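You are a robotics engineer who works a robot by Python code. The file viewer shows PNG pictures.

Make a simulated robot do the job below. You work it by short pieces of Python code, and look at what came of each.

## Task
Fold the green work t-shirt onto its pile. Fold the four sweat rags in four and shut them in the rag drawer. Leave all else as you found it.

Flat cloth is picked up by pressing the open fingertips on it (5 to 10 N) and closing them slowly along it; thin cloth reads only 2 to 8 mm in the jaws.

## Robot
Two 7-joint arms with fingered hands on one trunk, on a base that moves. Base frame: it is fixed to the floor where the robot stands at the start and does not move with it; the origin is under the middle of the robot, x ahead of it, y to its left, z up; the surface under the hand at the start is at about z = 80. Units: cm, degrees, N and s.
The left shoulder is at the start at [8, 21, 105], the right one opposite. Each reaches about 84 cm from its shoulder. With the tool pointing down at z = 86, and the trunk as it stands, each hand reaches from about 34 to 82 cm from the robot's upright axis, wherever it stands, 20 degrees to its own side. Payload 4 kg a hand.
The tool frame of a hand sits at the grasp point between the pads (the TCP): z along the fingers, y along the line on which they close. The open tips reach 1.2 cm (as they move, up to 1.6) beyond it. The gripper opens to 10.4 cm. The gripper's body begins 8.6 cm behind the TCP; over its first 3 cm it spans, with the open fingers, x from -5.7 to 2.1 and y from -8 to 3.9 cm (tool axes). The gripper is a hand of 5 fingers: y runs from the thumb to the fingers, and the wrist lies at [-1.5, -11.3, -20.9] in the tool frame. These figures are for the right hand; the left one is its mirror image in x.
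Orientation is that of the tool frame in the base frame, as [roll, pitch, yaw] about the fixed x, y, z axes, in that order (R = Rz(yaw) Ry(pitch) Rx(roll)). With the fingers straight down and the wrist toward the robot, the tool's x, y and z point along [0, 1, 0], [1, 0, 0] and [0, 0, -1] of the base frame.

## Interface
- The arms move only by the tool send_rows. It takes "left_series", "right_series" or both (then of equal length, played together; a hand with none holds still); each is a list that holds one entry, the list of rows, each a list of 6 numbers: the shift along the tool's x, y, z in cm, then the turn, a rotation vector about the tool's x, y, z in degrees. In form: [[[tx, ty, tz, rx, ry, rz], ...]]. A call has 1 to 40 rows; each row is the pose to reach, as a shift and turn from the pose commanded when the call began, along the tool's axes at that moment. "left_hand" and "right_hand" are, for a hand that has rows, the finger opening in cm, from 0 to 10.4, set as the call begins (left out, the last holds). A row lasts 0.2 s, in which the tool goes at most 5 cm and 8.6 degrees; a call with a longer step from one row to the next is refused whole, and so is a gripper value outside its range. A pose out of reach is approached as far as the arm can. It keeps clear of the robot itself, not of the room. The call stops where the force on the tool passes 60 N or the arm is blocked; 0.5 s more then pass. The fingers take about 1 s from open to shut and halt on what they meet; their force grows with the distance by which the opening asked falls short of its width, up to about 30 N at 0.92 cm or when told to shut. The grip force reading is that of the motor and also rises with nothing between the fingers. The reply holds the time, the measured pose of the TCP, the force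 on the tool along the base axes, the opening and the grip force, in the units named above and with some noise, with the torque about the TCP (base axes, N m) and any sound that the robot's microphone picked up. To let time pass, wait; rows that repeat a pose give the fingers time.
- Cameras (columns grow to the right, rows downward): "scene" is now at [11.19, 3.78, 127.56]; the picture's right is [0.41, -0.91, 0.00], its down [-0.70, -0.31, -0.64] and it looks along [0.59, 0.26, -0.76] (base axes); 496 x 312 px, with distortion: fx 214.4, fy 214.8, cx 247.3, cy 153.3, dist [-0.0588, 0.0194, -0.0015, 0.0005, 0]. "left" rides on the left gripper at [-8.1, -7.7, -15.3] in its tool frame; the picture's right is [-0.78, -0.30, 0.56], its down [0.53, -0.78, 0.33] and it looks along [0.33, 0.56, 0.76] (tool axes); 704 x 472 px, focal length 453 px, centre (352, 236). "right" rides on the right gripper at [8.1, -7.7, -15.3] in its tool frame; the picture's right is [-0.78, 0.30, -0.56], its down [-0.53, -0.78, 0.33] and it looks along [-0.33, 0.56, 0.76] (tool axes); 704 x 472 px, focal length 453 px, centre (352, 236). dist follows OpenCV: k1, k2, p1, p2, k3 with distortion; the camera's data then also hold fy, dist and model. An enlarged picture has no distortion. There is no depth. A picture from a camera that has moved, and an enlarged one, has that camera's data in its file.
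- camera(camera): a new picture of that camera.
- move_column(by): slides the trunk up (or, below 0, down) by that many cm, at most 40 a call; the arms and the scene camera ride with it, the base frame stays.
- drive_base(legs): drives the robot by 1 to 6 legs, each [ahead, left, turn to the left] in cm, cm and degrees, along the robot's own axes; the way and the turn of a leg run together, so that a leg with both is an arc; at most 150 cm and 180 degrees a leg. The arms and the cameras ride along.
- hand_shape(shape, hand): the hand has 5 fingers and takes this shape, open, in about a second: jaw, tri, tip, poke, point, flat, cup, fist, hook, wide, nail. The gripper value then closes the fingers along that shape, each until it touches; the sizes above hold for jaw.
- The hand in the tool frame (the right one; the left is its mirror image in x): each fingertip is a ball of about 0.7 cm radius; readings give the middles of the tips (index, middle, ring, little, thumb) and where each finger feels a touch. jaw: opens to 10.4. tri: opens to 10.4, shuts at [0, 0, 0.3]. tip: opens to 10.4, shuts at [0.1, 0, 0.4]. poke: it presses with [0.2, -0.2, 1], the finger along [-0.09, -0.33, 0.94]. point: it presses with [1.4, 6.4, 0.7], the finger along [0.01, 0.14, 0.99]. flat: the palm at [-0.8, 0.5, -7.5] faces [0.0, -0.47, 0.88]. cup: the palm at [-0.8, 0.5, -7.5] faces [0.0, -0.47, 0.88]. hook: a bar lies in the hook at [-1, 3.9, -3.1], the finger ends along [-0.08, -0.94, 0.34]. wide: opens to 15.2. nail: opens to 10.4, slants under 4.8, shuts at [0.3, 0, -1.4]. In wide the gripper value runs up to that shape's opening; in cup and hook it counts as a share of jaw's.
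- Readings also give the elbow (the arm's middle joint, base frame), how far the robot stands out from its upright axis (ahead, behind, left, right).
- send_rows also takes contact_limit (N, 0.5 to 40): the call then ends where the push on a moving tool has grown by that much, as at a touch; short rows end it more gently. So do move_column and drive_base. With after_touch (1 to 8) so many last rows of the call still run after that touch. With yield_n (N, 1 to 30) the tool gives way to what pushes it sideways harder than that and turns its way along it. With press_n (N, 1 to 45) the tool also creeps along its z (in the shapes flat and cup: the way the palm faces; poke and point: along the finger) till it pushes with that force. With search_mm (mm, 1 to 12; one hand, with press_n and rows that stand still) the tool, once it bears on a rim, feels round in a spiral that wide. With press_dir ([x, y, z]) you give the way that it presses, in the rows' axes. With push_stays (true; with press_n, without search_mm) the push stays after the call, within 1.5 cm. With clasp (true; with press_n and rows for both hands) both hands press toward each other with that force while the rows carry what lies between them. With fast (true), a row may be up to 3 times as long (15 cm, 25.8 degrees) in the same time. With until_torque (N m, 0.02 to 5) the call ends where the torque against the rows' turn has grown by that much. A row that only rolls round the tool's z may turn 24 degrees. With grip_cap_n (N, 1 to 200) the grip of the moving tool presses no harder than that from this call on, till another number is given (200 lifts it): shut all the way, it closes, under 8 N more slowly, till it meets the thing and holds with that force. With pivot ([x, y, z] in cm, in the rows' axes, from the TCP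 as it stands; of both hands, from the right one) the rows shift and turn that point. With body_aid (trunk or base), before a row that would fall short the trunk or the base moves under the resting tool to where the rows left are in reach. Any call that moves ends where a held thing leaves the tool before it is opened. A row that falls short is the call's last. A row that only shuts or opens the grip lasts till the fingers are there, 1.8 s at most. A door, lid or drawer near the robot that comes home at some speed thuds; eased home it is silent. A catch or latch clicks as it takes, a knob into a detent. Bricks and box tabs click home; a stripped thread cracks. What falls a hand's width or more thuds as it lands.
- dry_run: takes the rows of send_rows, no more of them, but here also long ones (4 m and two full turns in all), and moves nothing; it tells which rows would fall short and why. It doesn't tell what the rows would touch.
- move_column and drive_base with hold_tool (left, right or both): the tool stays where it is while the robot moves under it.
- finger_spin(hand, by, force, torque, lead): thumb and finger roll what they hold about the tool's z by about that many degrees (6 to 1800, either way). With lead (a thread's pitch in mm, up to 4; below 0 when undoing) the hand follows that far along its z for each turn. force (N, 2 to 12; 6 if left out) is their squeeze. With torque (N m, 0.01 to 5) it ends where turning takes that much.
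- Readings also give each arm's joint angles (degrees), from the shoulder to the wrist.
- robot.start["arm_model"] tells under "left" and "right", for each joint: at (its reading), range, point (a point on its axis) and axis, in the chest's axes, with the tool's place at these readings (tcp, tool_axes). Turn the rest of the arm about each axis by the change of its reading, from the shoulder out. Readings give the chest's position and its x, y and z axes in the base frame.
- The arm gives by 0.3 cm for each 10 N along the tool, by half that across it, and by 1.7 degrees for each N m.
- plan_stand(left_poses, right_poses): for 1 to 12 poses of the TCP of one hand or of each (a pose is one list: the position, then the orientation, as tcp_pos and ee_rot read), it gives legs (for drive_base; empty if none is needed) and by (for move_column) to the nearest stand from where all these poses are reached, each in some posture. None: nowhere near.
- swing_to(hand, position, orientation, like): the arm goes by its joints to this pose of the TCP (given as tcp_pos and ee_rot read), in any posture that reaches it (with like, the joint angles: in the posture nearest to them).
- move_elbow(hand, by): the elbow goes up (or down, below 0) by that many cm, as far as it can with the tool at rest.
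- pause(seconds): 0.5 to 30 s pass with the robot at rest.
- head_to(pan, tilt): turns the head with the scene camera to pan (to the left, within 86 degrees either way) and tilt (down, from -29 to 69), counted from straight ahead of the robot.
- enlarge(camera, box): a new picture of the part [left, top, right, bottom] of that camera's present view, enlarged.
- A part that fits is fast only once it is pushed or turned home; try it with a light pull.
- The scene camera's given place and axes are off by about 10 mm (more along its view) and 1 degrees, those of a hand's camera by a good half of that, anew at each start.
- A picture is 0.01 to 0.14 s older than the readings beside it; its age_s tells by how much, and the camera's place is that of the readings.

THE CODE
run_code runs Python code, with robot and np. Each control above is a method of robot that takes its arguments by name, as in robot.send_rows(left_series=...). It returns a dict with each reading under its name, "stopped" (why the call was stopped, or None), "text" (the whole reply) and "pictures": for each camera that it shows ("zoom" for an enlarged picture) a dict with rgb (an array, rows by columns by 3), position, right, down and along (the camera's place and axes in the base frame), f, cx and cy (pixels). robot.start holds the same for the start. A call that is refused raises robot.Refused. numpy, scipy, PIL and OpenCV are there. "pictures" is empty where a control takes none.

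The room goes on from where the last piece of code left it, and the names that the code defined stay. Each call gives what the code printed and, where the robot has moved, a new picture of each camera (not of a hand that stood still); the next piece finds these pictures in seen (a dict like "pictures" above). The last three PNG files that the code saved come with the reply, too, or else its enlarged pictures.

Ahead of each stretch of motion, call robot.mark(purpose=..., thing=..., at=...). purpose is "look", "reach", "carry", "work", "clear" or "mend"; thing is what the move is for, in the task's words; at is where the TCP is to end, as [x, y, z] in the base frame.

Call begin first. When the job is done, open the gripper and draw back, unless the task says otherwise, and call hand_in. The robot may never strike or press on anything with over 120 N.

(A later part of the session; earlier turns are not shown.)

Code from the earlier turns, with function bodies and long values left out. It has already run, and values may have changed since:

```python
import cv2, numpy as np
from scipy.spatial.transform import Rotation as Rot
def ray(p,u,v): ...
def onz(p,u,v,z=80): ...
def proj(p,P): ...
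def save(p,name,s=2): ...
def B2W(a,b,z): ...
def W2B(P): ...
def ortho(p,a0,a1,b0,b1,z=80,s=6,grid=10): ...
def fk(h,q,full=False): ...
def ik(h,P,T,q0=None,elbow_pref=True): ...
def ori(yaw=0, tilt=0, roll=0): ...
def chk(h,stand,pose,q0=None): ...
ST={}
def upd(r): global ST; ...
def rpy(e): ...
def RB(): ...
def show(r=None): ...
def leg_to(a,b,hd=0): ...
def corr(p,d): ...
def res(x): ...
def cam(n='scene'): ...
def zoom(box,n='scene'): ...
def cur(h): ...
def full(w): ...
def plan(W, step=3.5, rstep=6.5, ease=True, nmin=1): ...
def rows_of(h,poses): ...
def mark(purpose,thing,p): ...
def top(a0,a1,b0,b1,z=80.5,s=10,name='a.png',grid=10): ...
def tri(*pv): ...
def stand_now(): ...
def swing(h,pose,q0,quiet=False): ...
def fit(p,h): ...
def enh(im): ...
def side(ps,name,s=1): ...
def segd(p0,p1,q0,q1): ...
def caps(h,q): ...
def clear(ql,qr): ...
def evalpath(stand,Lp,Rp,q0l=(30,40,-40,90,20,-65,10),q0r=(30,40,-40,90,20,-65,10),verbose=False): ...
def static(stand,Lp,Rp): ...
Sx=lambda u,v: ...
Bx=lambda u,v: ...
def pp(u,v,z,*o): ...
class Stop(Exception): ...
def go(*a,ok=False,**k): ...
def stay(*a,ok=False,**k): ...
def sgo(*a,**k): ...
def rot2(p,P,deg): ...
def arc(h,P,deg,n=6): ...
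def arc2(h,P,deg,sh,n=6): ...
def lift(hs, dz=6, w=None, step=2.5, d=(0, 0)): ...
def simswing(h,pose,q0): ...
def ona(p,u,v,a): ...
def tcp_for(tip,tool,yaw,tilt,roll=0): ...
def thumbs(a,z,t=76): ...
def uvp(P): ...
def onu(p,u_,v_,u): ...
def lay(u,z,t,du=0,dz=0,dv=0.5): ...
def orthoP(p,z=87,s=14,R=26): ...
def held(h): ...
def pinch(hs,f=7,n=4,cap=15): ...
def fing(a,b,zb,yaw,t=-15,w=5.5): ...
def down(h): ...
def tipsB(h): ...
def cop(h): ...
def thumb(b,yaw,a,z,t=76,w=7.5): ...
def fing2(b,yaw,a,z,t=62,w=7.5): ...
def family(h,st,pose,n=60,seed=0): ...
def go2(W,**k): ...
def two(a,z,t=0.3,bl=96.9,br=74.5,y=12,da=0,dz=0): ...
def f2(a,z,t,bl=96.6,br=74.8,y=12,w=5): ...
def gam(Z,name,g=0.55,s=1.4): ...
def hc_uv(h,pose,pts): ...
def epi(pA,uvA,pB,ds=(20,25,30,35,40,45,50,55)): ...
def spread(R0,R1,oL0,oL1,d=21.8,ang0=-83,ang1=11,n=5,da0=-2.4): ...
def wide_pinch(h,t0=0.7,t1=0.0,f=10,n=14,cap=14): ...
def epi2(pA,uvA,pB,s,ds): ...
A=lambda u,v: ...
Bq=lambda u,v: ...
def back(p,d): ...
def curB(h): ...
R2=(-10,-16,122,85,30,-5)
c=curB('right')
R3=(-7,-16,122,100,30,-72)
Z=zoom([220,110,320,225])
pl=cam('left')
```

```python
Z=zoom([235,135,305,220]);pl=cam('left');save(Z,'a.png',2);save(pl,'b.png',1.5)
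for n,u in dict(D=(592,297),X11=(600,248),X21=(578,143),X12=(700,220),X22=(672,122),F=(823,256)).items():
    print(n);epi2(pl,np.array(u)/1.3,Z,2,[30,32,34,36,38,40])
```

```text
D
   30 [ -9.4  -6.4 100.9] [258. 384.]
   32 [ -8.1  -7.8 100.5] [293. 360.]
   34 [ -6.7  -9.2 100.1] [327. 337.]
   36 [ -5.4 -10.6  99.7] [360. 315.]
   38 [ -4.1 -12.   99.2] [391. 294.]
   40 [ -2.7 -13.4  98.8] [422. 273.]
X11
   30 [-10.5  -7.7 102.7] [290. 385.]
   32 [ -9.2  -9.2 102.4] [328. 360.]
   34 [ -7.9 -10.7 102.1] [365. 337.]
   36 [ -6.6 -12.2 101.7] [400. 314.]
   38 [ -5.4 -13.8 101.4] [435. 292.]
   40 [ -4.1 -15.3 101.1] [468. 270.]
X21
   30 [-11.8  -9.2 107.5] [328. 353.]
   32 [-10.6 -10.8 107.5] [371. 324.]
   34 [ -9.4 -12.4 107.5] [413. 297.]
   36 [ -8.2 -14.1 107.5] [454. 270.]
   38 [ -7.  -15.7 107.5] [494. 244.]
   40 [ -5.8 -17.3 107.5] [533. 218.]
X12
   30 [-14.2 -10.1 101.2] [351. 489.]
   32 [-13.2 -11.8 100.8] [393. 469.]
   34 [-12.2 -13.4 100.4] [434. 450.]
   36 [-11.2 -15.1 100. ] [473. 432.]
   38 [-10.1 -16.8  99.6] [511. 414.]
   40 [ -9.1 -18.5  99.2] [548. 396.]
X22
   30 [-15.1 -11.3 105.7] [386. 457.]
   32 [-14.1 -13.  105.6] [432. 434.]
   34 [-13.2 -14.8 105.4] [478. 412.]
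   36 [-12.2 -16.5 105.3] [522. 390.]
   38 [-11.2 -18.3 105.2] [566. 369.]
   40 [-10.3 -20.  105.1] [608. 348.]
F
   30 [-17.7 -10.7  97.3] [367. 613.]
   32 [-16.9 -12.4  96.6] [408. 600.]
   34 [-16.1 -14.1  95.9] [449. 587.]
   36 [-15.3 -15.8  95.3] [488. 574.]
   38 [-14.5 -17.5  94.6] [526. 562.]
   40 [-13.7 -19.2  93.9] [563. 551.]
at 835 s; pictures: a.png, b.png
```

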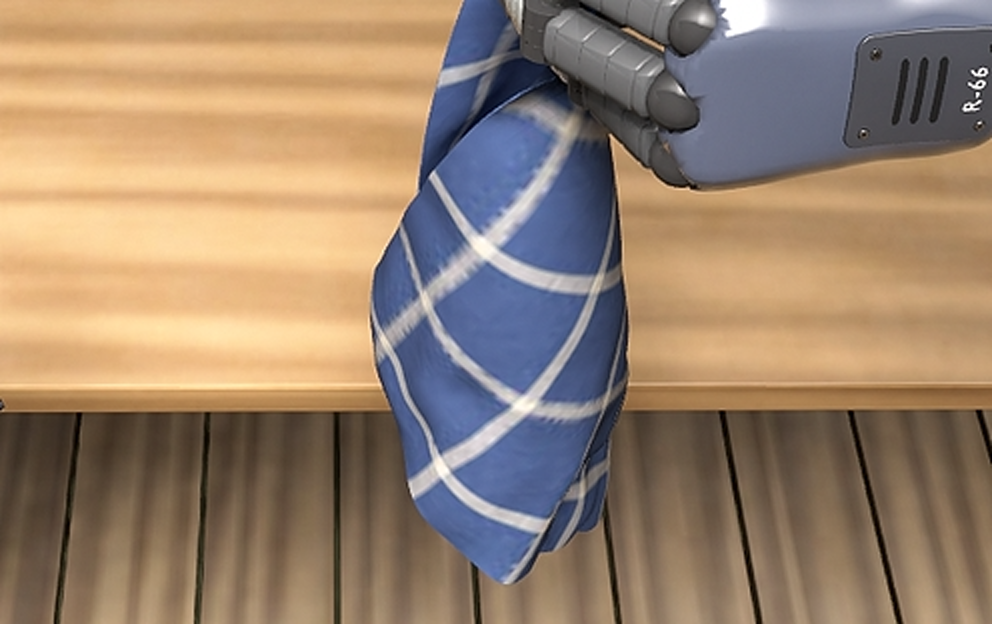

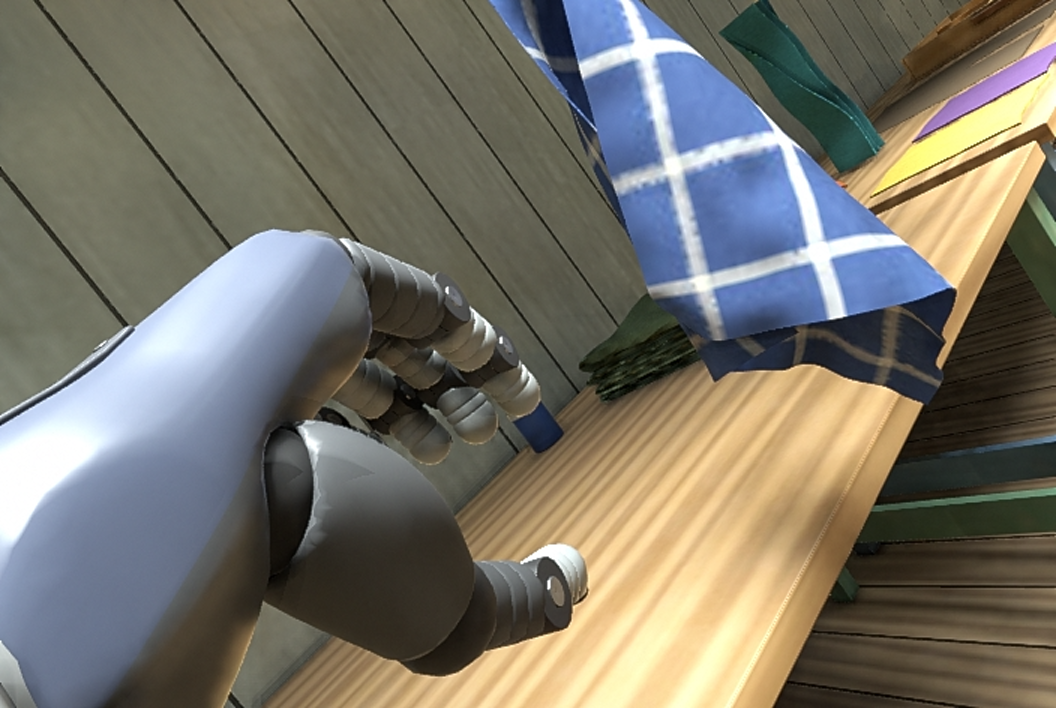

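```python
R4=(-7,-16,122,125,30,-72)
GL=(-9.2,-12,101.7,-47,0,-76)
PL=back(GL,8);print(np.round(PL,1))
cl=curB('left');cr=curB('right')
Lm=(-6,3,104,-50,25,-38)
Ls=[tuple(cl+(np.array(Lm)-cl)*f) for f in(.33,.66,1)]+[tuple(np.array(Lm)+(np.array(PL)-Lm)*f) for f in(.33,.66,1)]+[GL]
Rs=[tuple(cr+(np.array(R4)-cr)*f) for f in(.2,.4,.6,.8,1,1,1)]
print(evalpath(stand_now(),Ls,Rs,ST['left_joint angles'],ST['right_joint angles'],verbose=True))
```

```text
[ -3.5  -6.7 103.6 -47.    0.  -76. ]
left [-10.77   4.96 103.3  -53.45  40.48 -12.61] [  91.   59. -120.  100.  -30.   31.   86.] e 0.0 el [-47.  38. 120.]
right [ -7.02 -16.1  121.93 104.56  30.4  -71.84] [  34.   28.  -24.  103.   97.  -92. -125.] e 0.0 el [-35. -38. 107.]
left [ -8.42   3.99 103.65 -51.75  32.85 -25.11] [  77.   67. -117.   95.  -24.   29.  102.] e 0.0 el [-40.  40. 124.]
right [ -7.02 -16.07 121.95 109.67  30.3  -71.88] [  33.   31.  -24.   98.  100.  -95. -127.] e 0.0 el [-34. -38. 108.]
left [ -6.   3. 104. -50.  25. -38.] [  64.   73. -116.   85.  -17.   36.  116.] e 0.0 el [-34.  39. 127.]
right [ -7.01 -16.05 121.96 114.78  30.2  -71.92] [  32.   34.  -25.   94.  103.  -98. -130.] e 0.0 el [-32. -39. 109.]
left [ -5.18  -0.2  103.88 -49.01  16.75 -50.54] [  52.   74. -116.   74.  -13.   46.  127.] e 0.0 el [-28.  36. 128.]
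right [ -7.01 -16.02 121.98 119.89  30.1  -71.96] [  31.   37.  -25.   89.  106. -102. -132.] e 0.0 el [-31. -39. 110.]
left [ -4.37  -3.41 103.76 -48.02   8.5  -63.08] [  40.   72. -115.   58.   -9.   60.  135.] e 0.0 el [-24.  32. 126.]
right [ -7. -16. 122. 125.  30. -72.] [  29.   40.  -25.   84.  109. -105. -134.] e 0.0 el [-30. -40. 111.]
left [ -3.52  -6.71 103.64 -47.     0.   -76.  ] [  23.   66. -111.   35.   -4.   78.  141.] e 0.0 el [-20.  25. 123.]
right [ -7. -16. 122. 125.  30. -72.] [  29.   40.  -25.   84.  109. -105. -134.] e 0.0 el [-30. -40. 111.]
left [ -9.2 -12.  101.7 -47.    0.  -76. ] [  27.   63. -114.   52.   -5.   63.  139.] e 0.0 el [-22.  26. 122.]
right [ -7. -16. 122. 125.  30. -72.] [  29.   40.  -25.   84.  109. -105. -134.] e 0.0 el [-30. -40. 111.]
[ 0.   9.9 14.8  5.8]
at 835 s; pictures: none, as the robot has not moved
```

```python
PL=back(GL,8.5)
mark('reach','blue sweat rag',GL)
sgo(left=[Lm,PL],right=[tuple(cr+(np.array(R4)-cr)*.6),R4],lh=3.4,step=3,rstep=7,quiet=True)
stay(['left'],2,quiet=True)
print(curB('left'),curB('right'),held('right'),ST['left_joint angles'])
Z=zoom([225,135,300,220]);pl=cam('left');save(Z,'a.png',2);gam(pl,'b.png',0.75,1.5)
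```

```text
[ -3.29  -6.31 103.72 -47.25   0.4  -75.8 ] [ -7.07 -16.05 122.11 124.95  30.   -72.1 ] 0.75 [24.2, 67.1, -113.5, 36.7, -1.6, 77.9, 140.3]
at 839 s; pictures: scene, right, left, a.png, b.png
```

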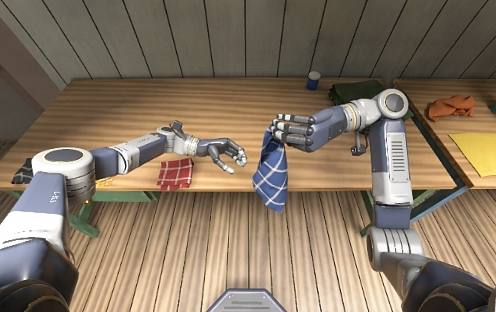

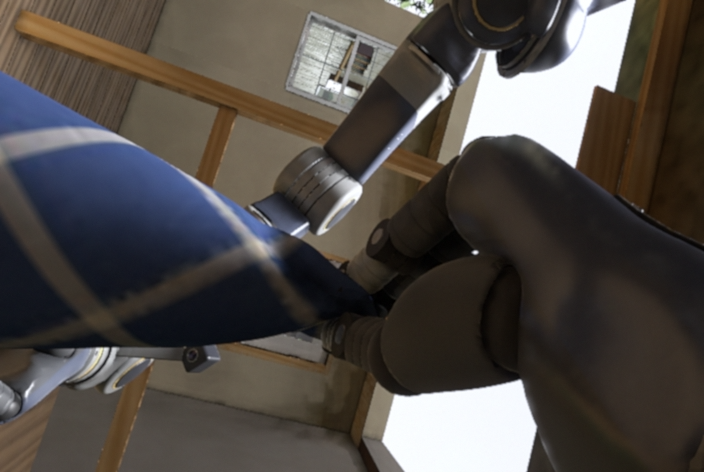

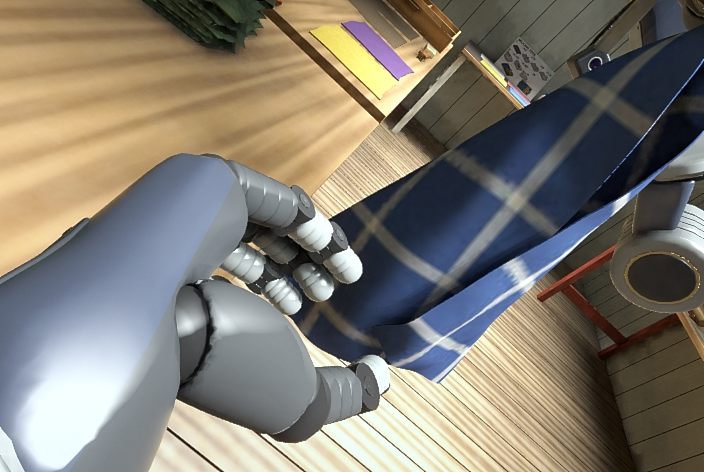

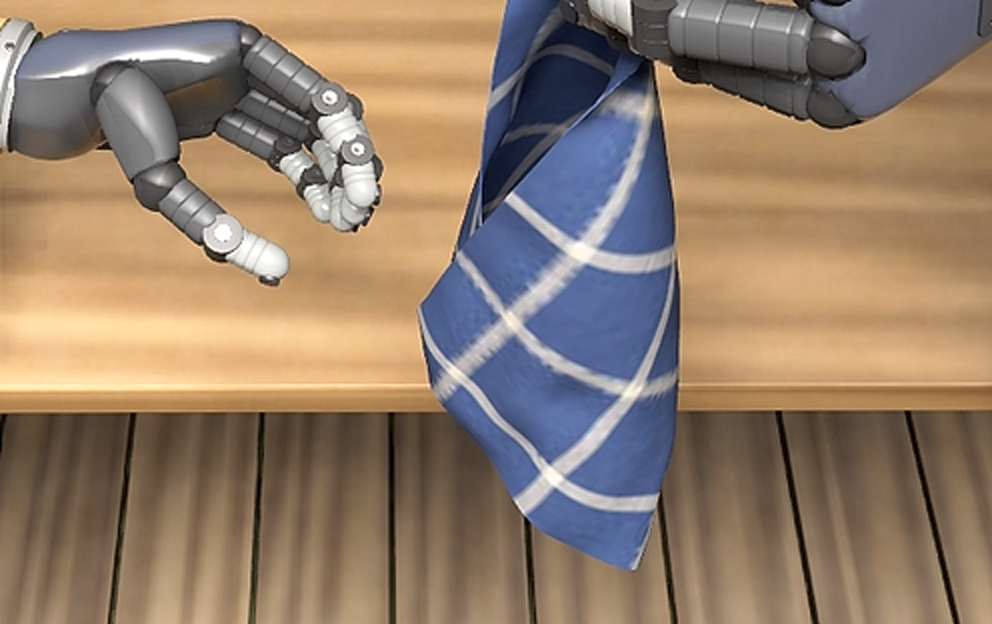

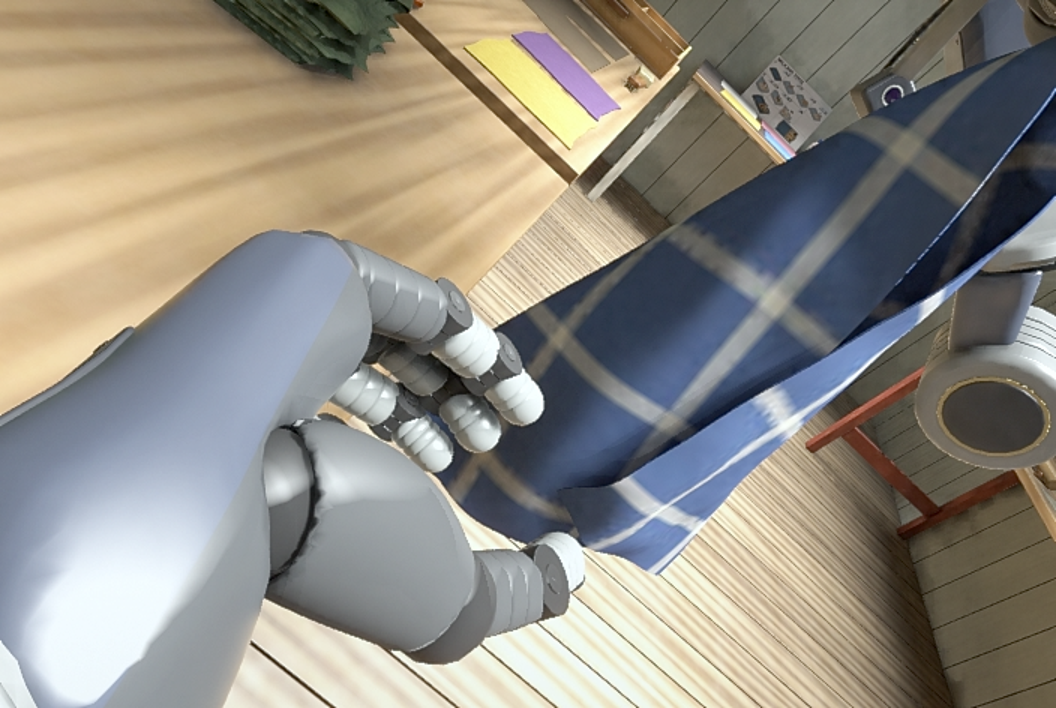

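```python
for n,(r_,s_) in dict(X11=((655,513),(450,378)),Ea=((617,485),(420,308)),X21=((783,425),(510,318)),Eb=((765,393),(458,255)),Ec=((583,547),(440,400))).items():
    print(n,np.round(tri((pl,np.array(r_)/1.5),(Z,np.array(s_)/2)),1))
print('D');epi2(pl,np.array((560,490))/1.5,Z,2,[23,24,25,26,27,28])
print('B x');epi2(pl,np.array((670,420))/1.5,Z,2,[23,24,25,26,27,28,29])
print('B x2');epi2(pl,np.array((775,303))/1.5,Z,2,[20,22,23,24,25,26,27,28,29])
print(tipsB('left'))
```

```text
X11 [ -9.5 -12.  101.9   0.1]
Ea [ -7.  -10.7 102.7   0.1]
X21 [-10.2 -14.  107.3   0.1]
Eb [ -8.1 -12.1 108.3   0. ]
Ec [ -8.8 -11.7  98.6   0.1]
D
   23 [ -5.4  -9.1 102.1] [379. 285.]
   24 [ -5.6  -9.9 101.5] [398. 298.]
   25 [ -5.9 -10.7 100.9] [416. 310.]
   26 [ -6.2 -11.4 100.3] [434. 323.]
   27 [ -6.4 -12.2  99.7] [451. 335.]
   28 [ -6.7 -13.   99.1] [469. 348.]
B x
   23 [ -6.5 -11.1 105.8] [428. 258.]
   24 [ -6.8 -11.9 105.3] [449. 271.]
   25 [ -7.1 -12.8 104.9] [471. 283.]
   26 [ -7.4 -13.6 104.5] [492. 295.]
   27 [ -7.7 -14.5 104.1] [513. 308.]
   28 [ -8.  -15.3 103.6] [534. 320.]
   29 [ -8.4 -16.2 103.2] [555. 332.]
B x2
   20 [ -5.3 -10.1 111.1] [404. 153.]
   22 [ -5.9 -12.  110.6] [454. 172.]
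   23 [ -6.2 -12.9 110.4] [479. 182.]
   24 [ -6.5 -13.8 110.2] [504. 192.]
   25 [ -6.8 -14.7 110. ] [529. 202.]
   26 [ -7.1 -15.7 109.7] [554. 212.]
   27 [ -7.4 -16.6 109.5] [579. 222.]
   28 [ -7.7 -17.5 109.3] [604. 232.]
   29 [ -8.  -18.4 109.1] [629. 242.]
[[ -2.1  -8.4 104.2]
 [ -1.7  -8.1 102.6]
 [ -1.1  -7.5 101.1]
 [  0.2  -6.7  99.9]
 [ -5.3  -4.7 103.7]]
at 839 s; pictures: none, as the robot has not moved
```

```python
W=[(-4.6,-9.7,102.7,-54,0,-76),(-6.4,-10.6,102.3,-56,0,-76),(-8.9,-11.1,101.9,-56,0,-76)]
mark('reach','blue sweat rag',W[-1])
sgo(left=W,lh=2.2,step=1.2,quiet=True)
print(curB('left'),tipsB('left'))
Z=zoom([235,145,295,205]);pl=cam('left');save(Z,'a.png',2);gam(pl,'b.png',0.75,1.5)
```

```text
[ -8.72 -11.16 102.04 -55.55  -0.5  -76.  ] [[ -8.2 -12.9 102.6]
 [ -7.8 -12.7 100.8]
 [ -7.2 -12.3  99.4]
 [ -5.7 -11.7  98.3]
 [-10.   -9.7 101.9]]
at 842 s; pictures: scene, left, a.png, b.png
```

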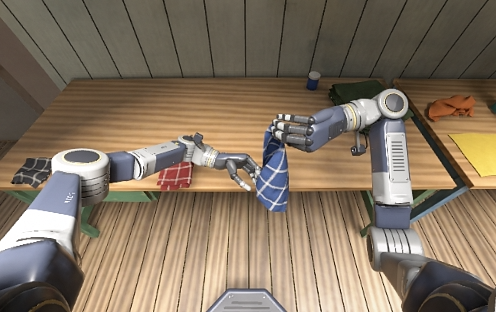

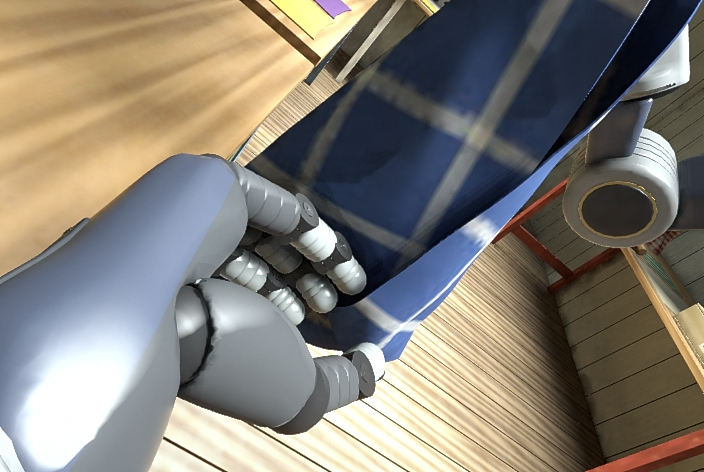

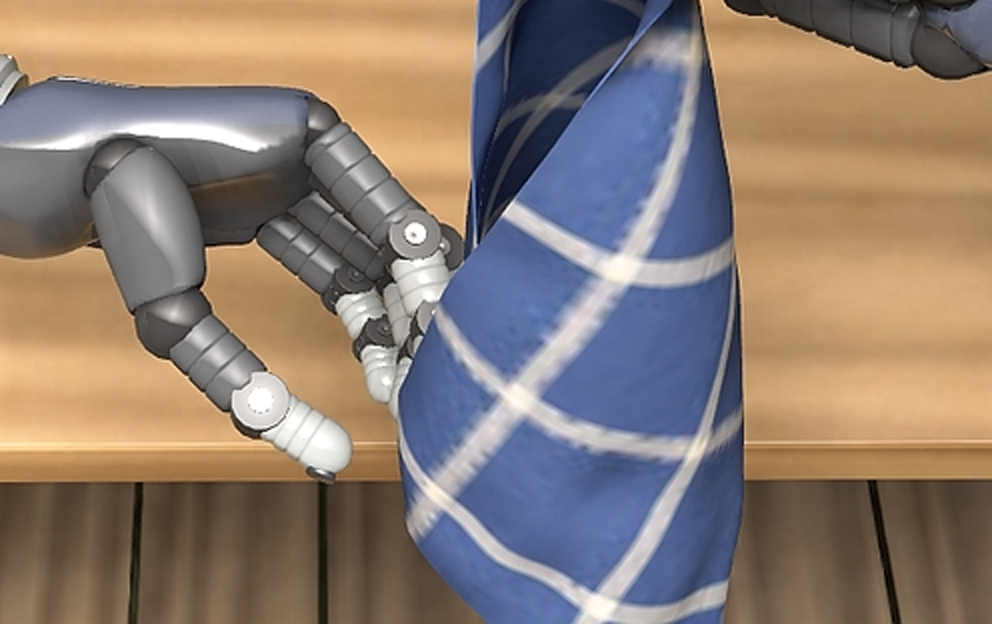

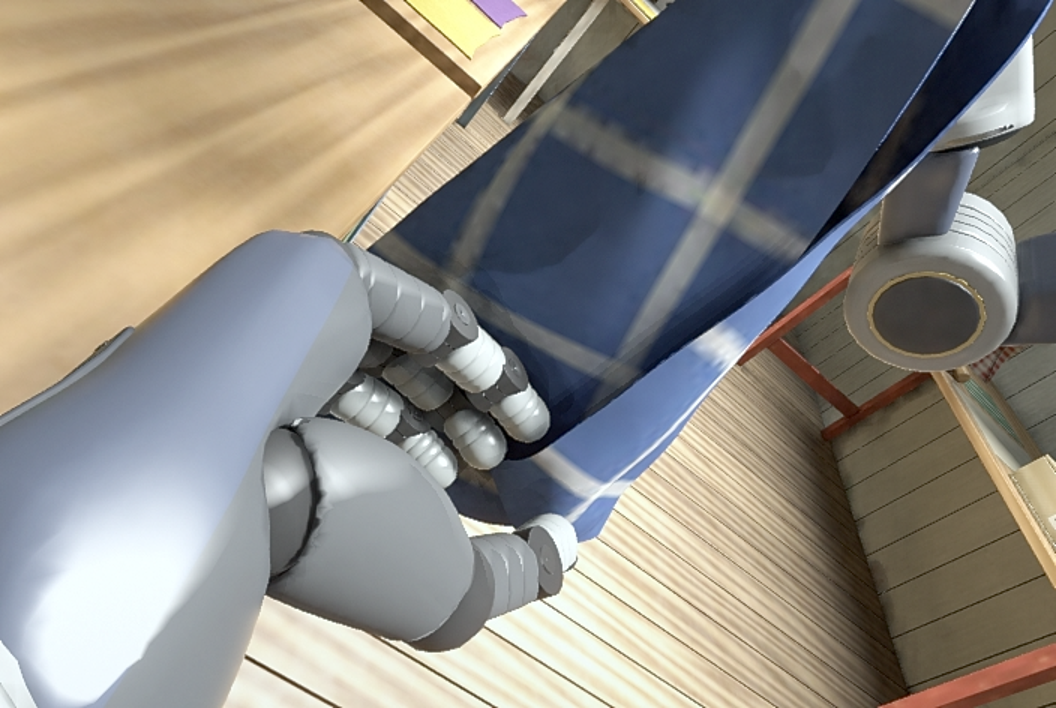

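```python
for n,(r_,s_) in dict(X11=((598,495),(432,497)),Ea=((533,457),(402,425)),X21=((733,358),(517,397)),Eb=((705,335),(437,315))).items():
    print(n,np.round(tri((pl,np.array(r_)/1.5),(Z,np.array(s_)/2)),1))
print('D');epi2(pl,np.array((495,465))/1.5,Z,2,[18,19,20,21,22])
Zl=zoom([290,230,450,380],'left');gam(Zl,'a.png',0.6,1.3)
print(ST['left_touch'] if 'left_touch' in ST else [k for k in ST])
```

```text
X11 [-11.6 -12.6 101.8   0. ]
Ea [ -9.2 -12.  101.8   0.2]
X21 [-11.7 -14.6 107.3   0.1]
Eb [ -9.7 -12.6 108.1   0.1]
D
   18 [ -7.7 -10.2 102.5] [344. 364.]
   19 [ -8.  -11.  101.8] [369. 384.]
   20 [ -8.3 -11.7 101.2] [393. 404.]
   21 [ -8.6 -12.4 100.6] [418. 424.]
   22 [ -8.9 -13.1  99.9] [442. 443.]
[None, None, None, None, [-0.26, -1.44, 1.31]]
at 842 s; pictures: a.png
```

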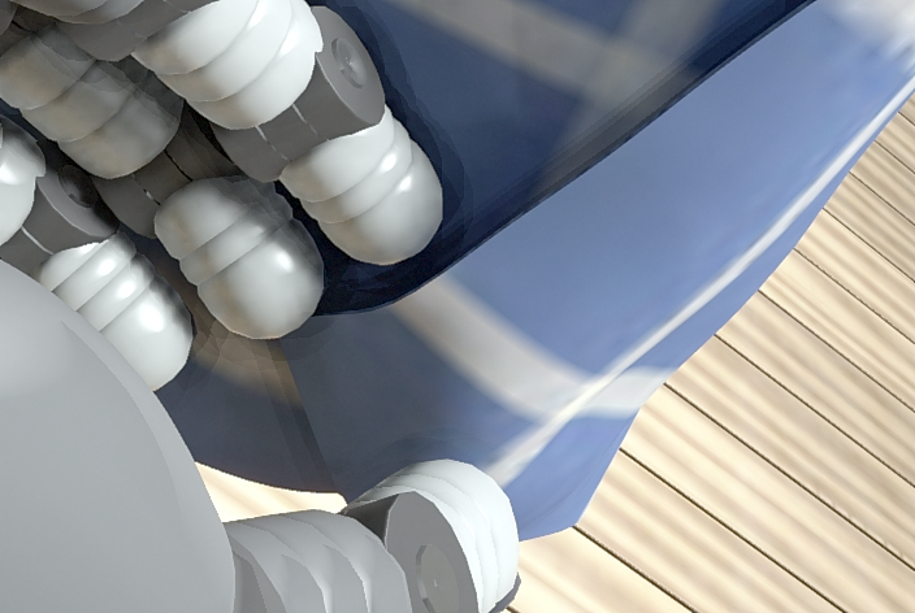

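```python
c=curB('right');print(ST['right_joint angles'])
for yw,tl in((125,30),(115,30),(125,15),(135,15),(105,45)):
    for rl in(-90,-100,-110):
        path=[tuple(c+(np.array((*c[:3],yw,tl,rl))-c)*f) for f in np.linspace(0.2,1,5)]
        print(yw,tl,rl,evalpath(stand_now(),None,path,q0r=ST['right_joint angles']))
```

```text
[30.5, 40.4, -26.2, 84.8, 110.0, -104.8, -133.7]
125 30 -90 [ 0.  10.7 99.   6.2]
125 30 -100 [ 0.   7.  99.   6.2]
125 30 -110 [ 0.3  0.  99.   6.2]
115 30 -90 [ 0.  12.1 99.   6.2]
115 30 -100 [ 0.   9.2 99.   6.2]
115 30 -110 [ 0.   0.  99.   6.2]
125 15 -90 [ 0.  12.7 99.   6.2]
125 15 -100 [ 0.  10.1 99.   6.2]
125 15 -110 [ 0.   0.  99.   6.2]
135 15 -90 [ 0.  11.3 99.   6.2]
135 15 -100 [ 0.   8.5 99.   6.2]
135 15 -110 [ 0.   0.  99.   6.2]
105 45 -90 [ 0.  11.6 99.   6.2]
105 45 -100 [ 0.   8.7 99.   6.2]
105 45 -110 [ 0.   0.  99.   6.2]
at 842 s; pictures: none, as the robot has not moved
```

```python
PL=(-4.2,-6.2,103,-45,0,-76);R5=(-7,-16,122,122,30,-100)
mark('mend','blue sweat rag',PL)
sgo(left=[(-6,-9,102.6,-52,0,-76),PL],right=[(-7,-16,122,124,30,-80),R5],lh=3.2,step=2,rstep=7,quiet=True)
stay(['left'],2,quiet=True)
print(curB('left'),curB('right'),held('right'))
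Z=zoom([225,135,300,220]);pl=cam('left');save(Z,'a.png',2);gam(pl,'b.png',0.75,1.5)
```

```text
[ -4.21  -6.25 102.95 -45.35   0.3  -76.  ] [ -6.83 -15.91 122.09 121.25  30.8  -99.8 ] 0.81
at 844 s; pictures: scene, right, left, a.png, b.png
```

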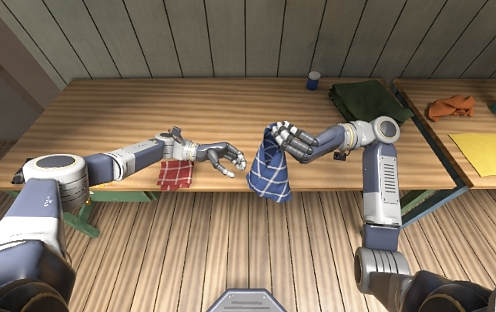

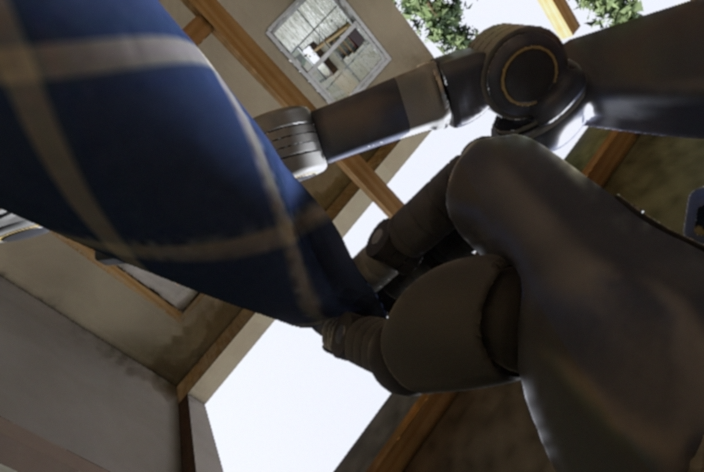

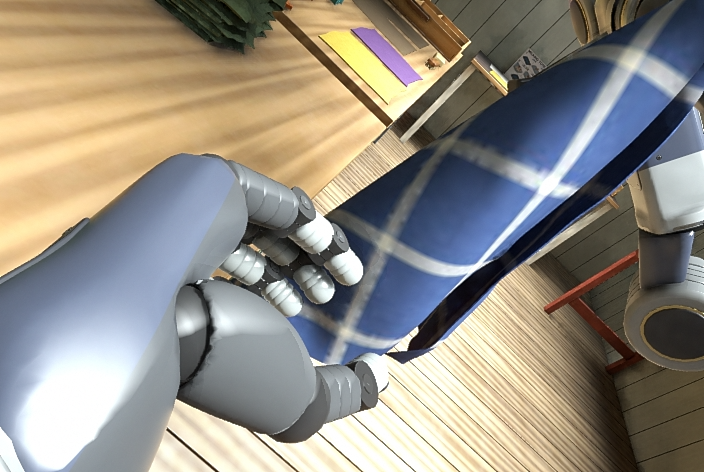

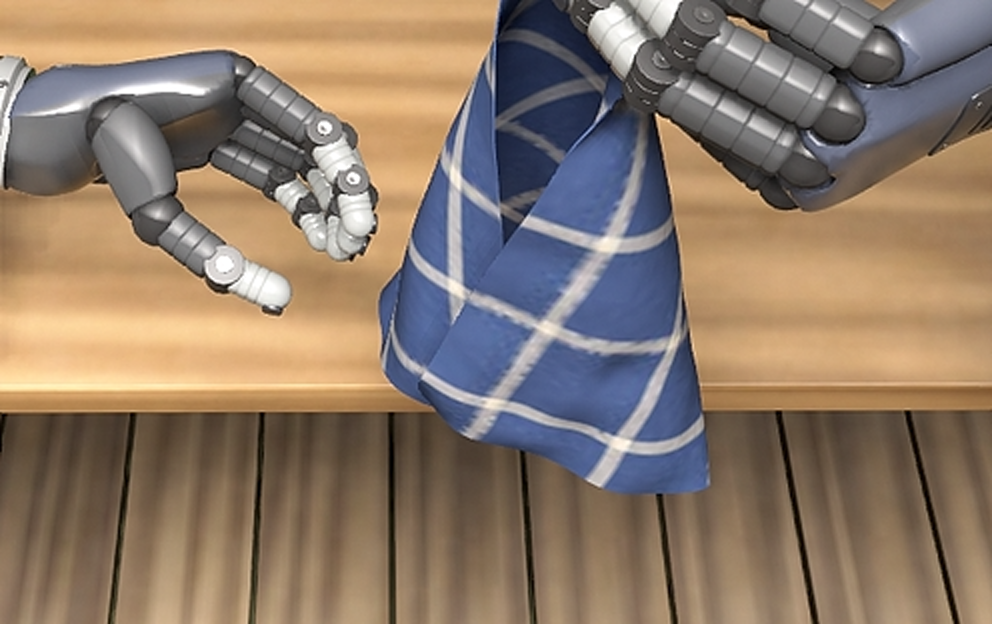

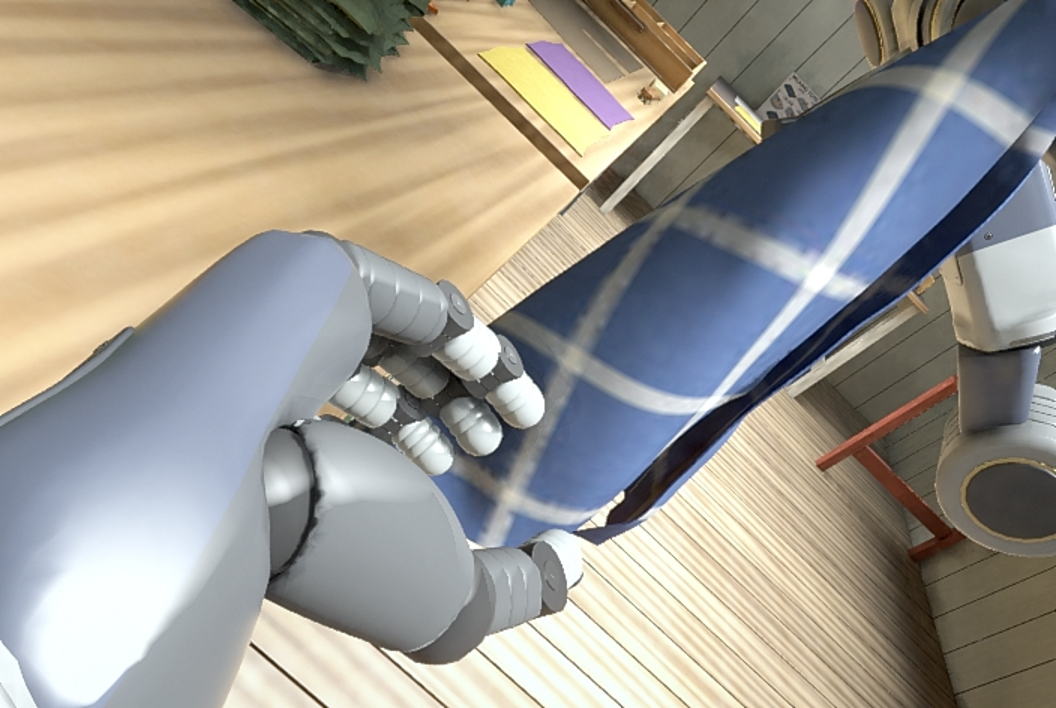

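```python
def eul(T):
    R0=np.array([[0,1,0],[1,0,0],[0,0,-1.]]).T
    y,r,t=Rot.from_matrix(T@R0.T).as_euler('ZXY',degrees=True);return np.array([y,-t,r])
def gp(az,el,dip):
    # y at azimuth az, elevation el; z to its right, dipping by dip
    a,e=np.radians([az,el]);y=np.array([np.cos(a)*np.cos(e),np.sin(a)*np.cos(e),np.sin(e)]);z=np.array([np.sin(a),-np.cos(a),0]);x=np.cross(y,z)
    d=np.radians(dip);z2=z*np.cos(d)+x*np.sin(d);return np.c_[np.cross(y,z2),y,z2]
from scipy.spatial.transform import Slerp
def slp(T0,T1,f): return Slerp([0,1],Rot.from_matrix([T0,T1]))(f).as_matrix()
T0=ori(*curB('right')[3:]);print(np.round(T0,2))
for az in(90,110,130):
  for el in(25,40,55):
    for dip in(5,20):
        T1=gp(az,el,dip);path=[(-7,-16,122,*eul(slp(T0,T1,f))) for f in np.linspace(.1,1,10)]
        print(az,el,dip,np.round(eul(T1)),evalpath(stand_now(),None,path,q0r=ST['right_joint angles']))
```

```text
[[ 0.15 -0.88  0.46]
 [ 0.09  0.47  0.88]
 [-0.99 -0.09  0.15]]
90 25 5 [ 12.  79. -65.] [ 0.  10.8 99.   1. ]
90 25 20 [ 41.  54. -58.] [ 0.  12.7 99.   4.5]
90 40 5 [  8.  84. -50.] [ 0.  10.7 99.   0.4]
90 40 20 [ 30.  68. -46.] [ 0.  12.4 99.   2.4]
90 55 5 [  6.  87. -35.] [ 0.  10.5 99.  -0.5]
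90 55 20 [ 24.  77. -33.] [ 0.  12.1 99.   1.2]
110 25 5 [ 32.  79. -65.] [ 0.  11.  99.   4.5]
110 25 20 [ 61.  54. -58.] [ 0.  12.8 99.   6.2]
110 40 5 [ 28.  84. -50.] [ 0.  11.2 99.   3.2]
110 40 20 [ 50.  68. -46.] [ 0.  12.8 99.   6.2]
110 55 5 [ 26.  87. -35.] [ 0.  11.4 99.   2.2]
110 55 20 [ 44.  77. -33.] [ 0.  12.9 99.   5.1]
130 25 5 [ 52.  79. -65.] [ 0.  11.1 99.   6.2]
130 25 20 [ 81.  54. -58.] [ 0.  12.7 99.   6.2]
130 40 5 [ 48.  84. -50.] [ 0.  11.6 99.   6.2]
130 40 20 [ 70.  68. -46.] [ 0.  13.1 99.   6.2]
130 55 5 [ 46.  87. -35.] [ 0.  12.1 99.   6.2]
130 55 20 [ 64.  77. -33.] [ 0.  13.5 99.   6.2]
at 844 s; pictures: none, as the robot has not moved
```

```python
T1=gp(110,40,20);c=curB('right')
Rs=[(*(c[:3]+(np.array((-7,-18,122))-c[:3])*f),*eul(slp(T0,T1,f))) for f in(.25,.5,.75,1)]
cl=curB('left');PL=np.array((-10,0,102.5,-22,0,-76))
Ls=[(-4.5,-2.5,103,-40,0,-76),(-6,-0.5,103,-34,0,-76),(-8,0,102.7,-28,0,-76),tuple(PL)]
mark('mend','blue sweat rag',Rs[-1])
sgo(left=Ls,right=Rs,step=3,rstep=7,quiet=True)
stay(['left'],2,quiet=True)
print(curB('left'),curB('right'),held('right'))
Z=zoom([225,125,315,220]);pl=cam('left');save(Z,'a.png',2);gam(pl,'b.png',0.75,1.5)
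```

```text
[-10.11   0.07 102.58 -22.85   0.5  -76.2 ] [ -7.05 -17.98 121.88  48.95  68.4  -46.3 ] 0.91
at 853 s; pictures: scene, right, left, a.png, b.png
```

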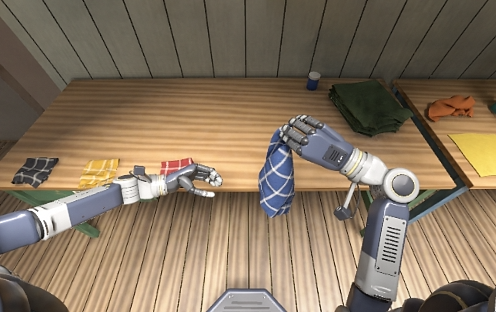

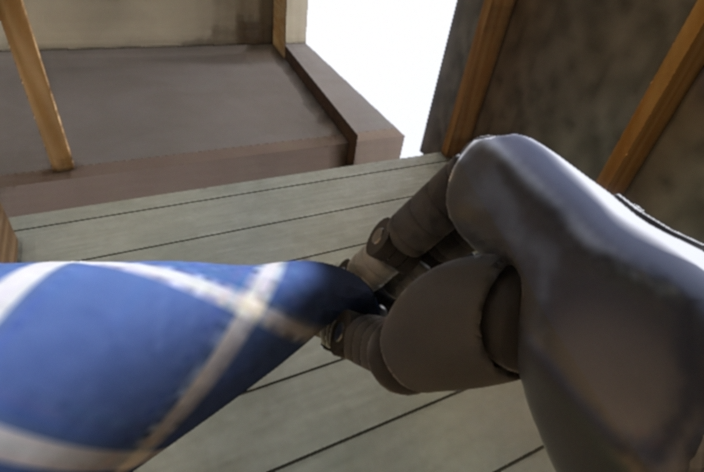

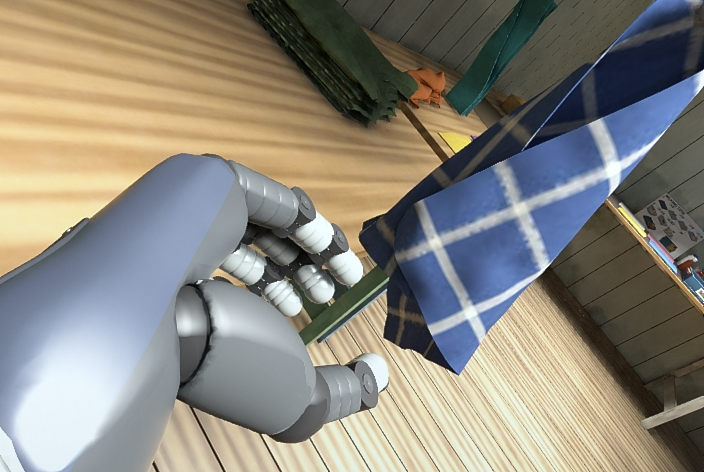

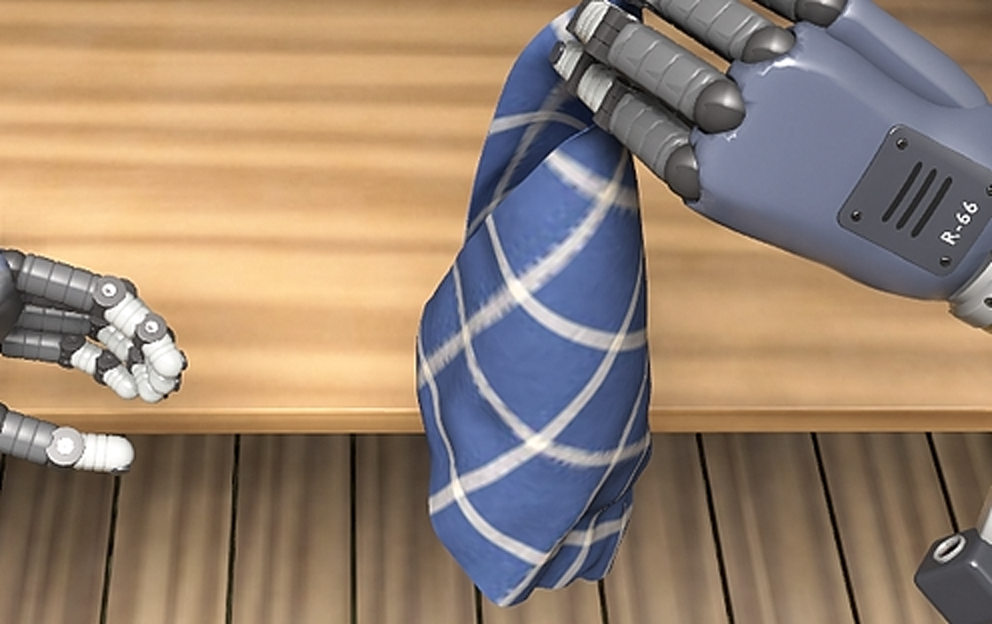

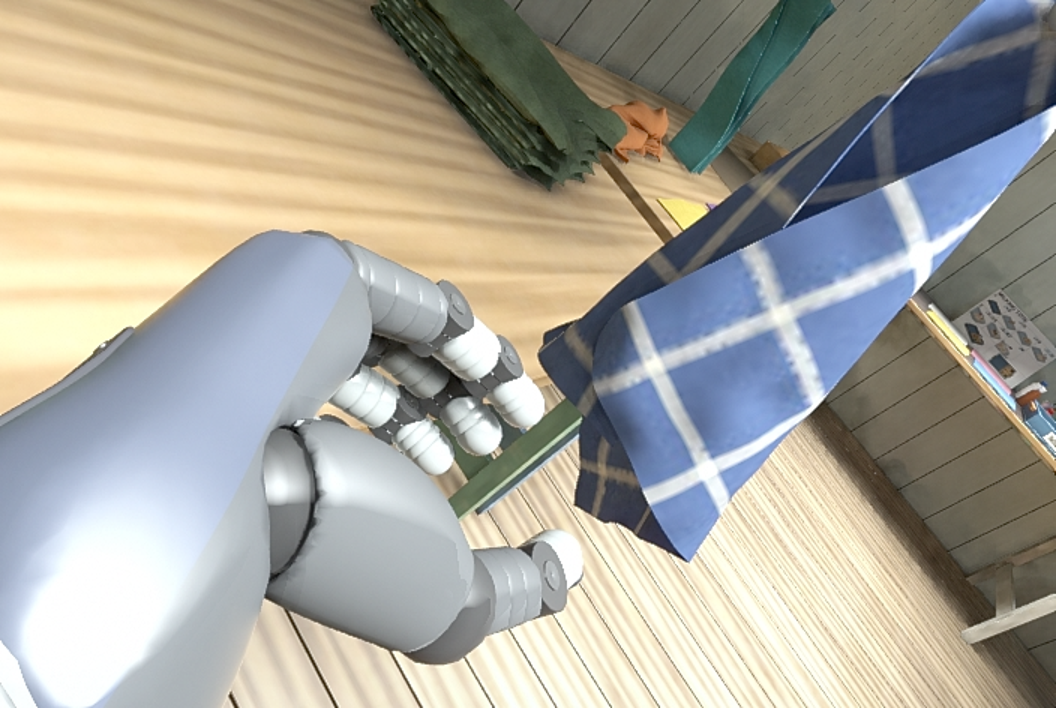

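```python
for n,(r_,s_) in dict(X11=((655,365),(428,375)),Ea=((628,305),(424,310)),X21=((780,315),(468,337)),Eb=((750,246),(456,263)),X31=((920,258),(517,292)),Ed=((893,183),(487,215)),X12=((705,470),(458,490)),Bedge=((915,72),(490,130))).items():
    print(n,np.round(tri((pl,np.array(r_)/1.5),(Z,np.array(s_)/2)),1))
print('Bedge');epi2(pl,np.array((790,225))/1.5,Z,2,[28,30,32,34,36])
print('Bedge');epi2(pl,np.array((868,125))/1.5,Z,2,[26,28,30,32,34,36])
print('Bx');epi2(pl,np.array((575,345))/1.5,Z,2,[30,32,34,36,38,40])
Zl=zoom([330,60,630,390],'left');gam(Zl,'a.png',0.55,1.4)
```

```text
X11 [ -8.2 -13.  102.    0.1]
Ea [ -5.3 -12.9 102.8   0.1]
X21 [ -9.6 -14.4 107.4   0. ]
Eb [ -6.6 -14.  108.4   0. ]
X31 [-11.  -15.8 112.6   0.1]
Ed [ -8.2 -14.8 113.8   0.1]
X12 [-13.1 -14.2 100.4   0.1]
Bedge [ -5.8 -14.8 116.6   0.2]
Bedge
   28 [ -7.4 -12.  110.4] [413. 253.]
   30 [ -7.1 -14.  110.1] [459. 249.]
   32 [ -6.7 -15.9 109.8] [505. 246.]
   34 [ -6.3 -17.9 109.5] [550. 243.]
   36 [ -6.  -19.8 109.2] [594. 240.]
Bedge
   26 [ -6.9 -10.2 114.4] [369. 183.]
   28 [ -6.5 -12.1 114.4] [419. 174.]
   30 [ -6.1 -14.1 114.5] [468. 165.]
   32 [ -5.6 -16.  114.5] [516. 156.]
   34 [ -5.2 -18.  114.5] [564. 147.]
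   36 [ -4.8 -19.9 114.5] [612. 139.]
Bx
   30 [ -5.5 -10.6 100.7] [374. 338.]
   32 [ -5.1 -12.3  99.8] [409. 340.]
   34 [ -4.6 -14.   98.9] [443. 341.]
   36 [ -4.2 -15.7  98. ] [476. 343.]
   38 [ -3.7 -17.4  97. ] [508. 344.]
   40 [ -3.2 -19.2  96.1] [539. 346.]
at 854 s; pictures: a.png
```

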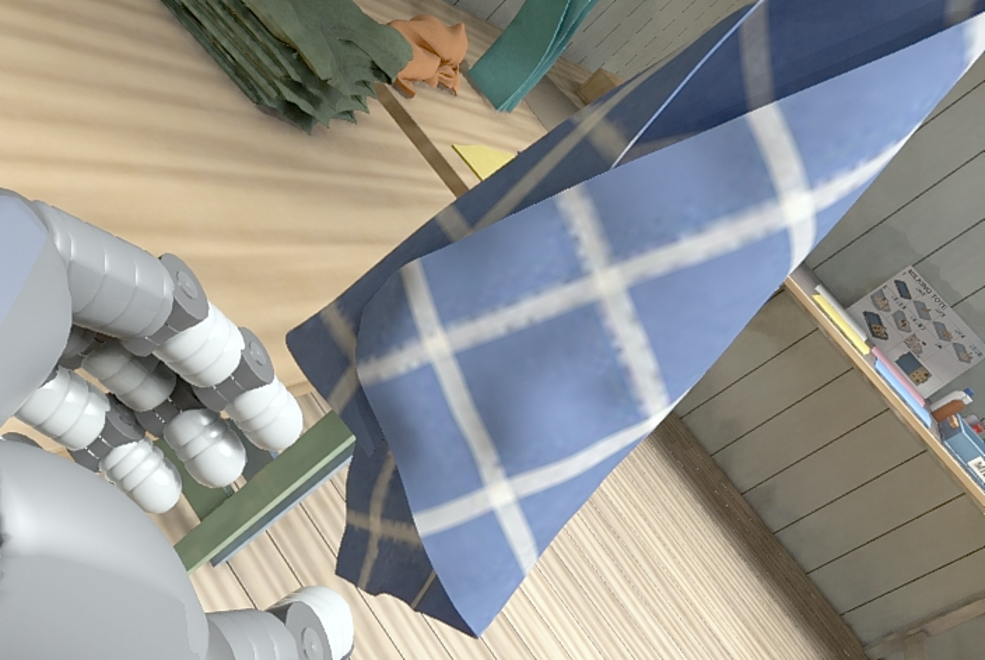

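```python
T0=ori(*curB('right')[3:])
for az in(150,160,170):
  for el,dip in((40,20),(25,25),(25,35)):
        T1=gp(az,el,dip);path=[(-7,-18,122,*eul(slp(T0,T1,f))) for f in np.linspace(.1,1,10)]
        print(az,el,dip,np.round(eul(T1)),evalpath(stand_now(),None,path,q0r=ST['right_joint angles']))
```

```text
150 40 20 [ 90.  68. -46.] [ 0.  11.2 99.   6.2]
150 25 25 [108.  48. -55.] [ 0.   7.  99.   6.2]
150 25 35 [119.  39. -48.] [ 0.   3.2 99.   6.2]
160 40 20 [100.  68. -46.] [ 0.   3.4 99.   6.2]
160 25 25 [118.  48. -55.] [ 0.   0.  99.   6.2]
160 25 35 [129.  39. -48.] [ 0.   0.  99.   6.2]
170 40 20 [110.  68. -46.] [ 0.   0.  99.   6.2]
170 25 25 [128.  48. -55.] [ 0.   0.  99.   6.2]
170 25 35 [139.  39. -48.] [ 0.   0.  99.   6.2]
at 854 s; pictures: none, as the robot has not moved
```

```python
def idxL(p,o,w): return (*(np.array(p,float)-ori(*o)@np.array([-0.6,w/2+0.7,0.35])),*o)
T1=gp(150,40,20);c=curB('right')
Rs=[(*(c[:3]+(np.array((-8,-16,122))-c[:3])*f),*eul(slp(T0,T1,f))) for f in(.5,1)]
PL=idxL((-5.4,-8.6,106.5),(-48,0,-70),5.5);print(np.round(PL,1))
Ls=[(-8.5,-2.5,104.5,-35,0,-73),PL]
print(evalpath(stand_now(),Ls,Rs,ST['left_joint angles'],ST['right_joint angles']))
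mark('reach','blue sweat rag',(-11.5,-12,103))
sgo(left=Ls,right=Rs,lh=5.5,step=2.5,rstep=5,quiet=True)
stay(['left'],3,quiet=True)
print(curB('left'),curB('right'),held('right'),tipsB('left'))
Z=zoom([225,135,300,220]);pl=cam('left');save(Z,'a.png',2);gam(pl,'b.png',0.65,1.5)
```

```text
[ -7.3  -5.7 106.1 -48.    0.  -70. ]
[ 0.  13.7 13.   5.8]
[ -7.16  -5.73 105.94 -47.55   0.   -69.8 ] [ -8.05 -16.06 122.07  89.45  67.8  -45.8 ] 0.82 [[ -5.3  -8.7 106.3]
 [ -4.8  -8.3 104.7]
 [ -4.1  -7.7 103.3]
 [ -2.8  -6.7 102.3]
 [ -9.8  -3.3 105.9]]
at 857 s; pictures: scene, right, left, a.png, b.png
```

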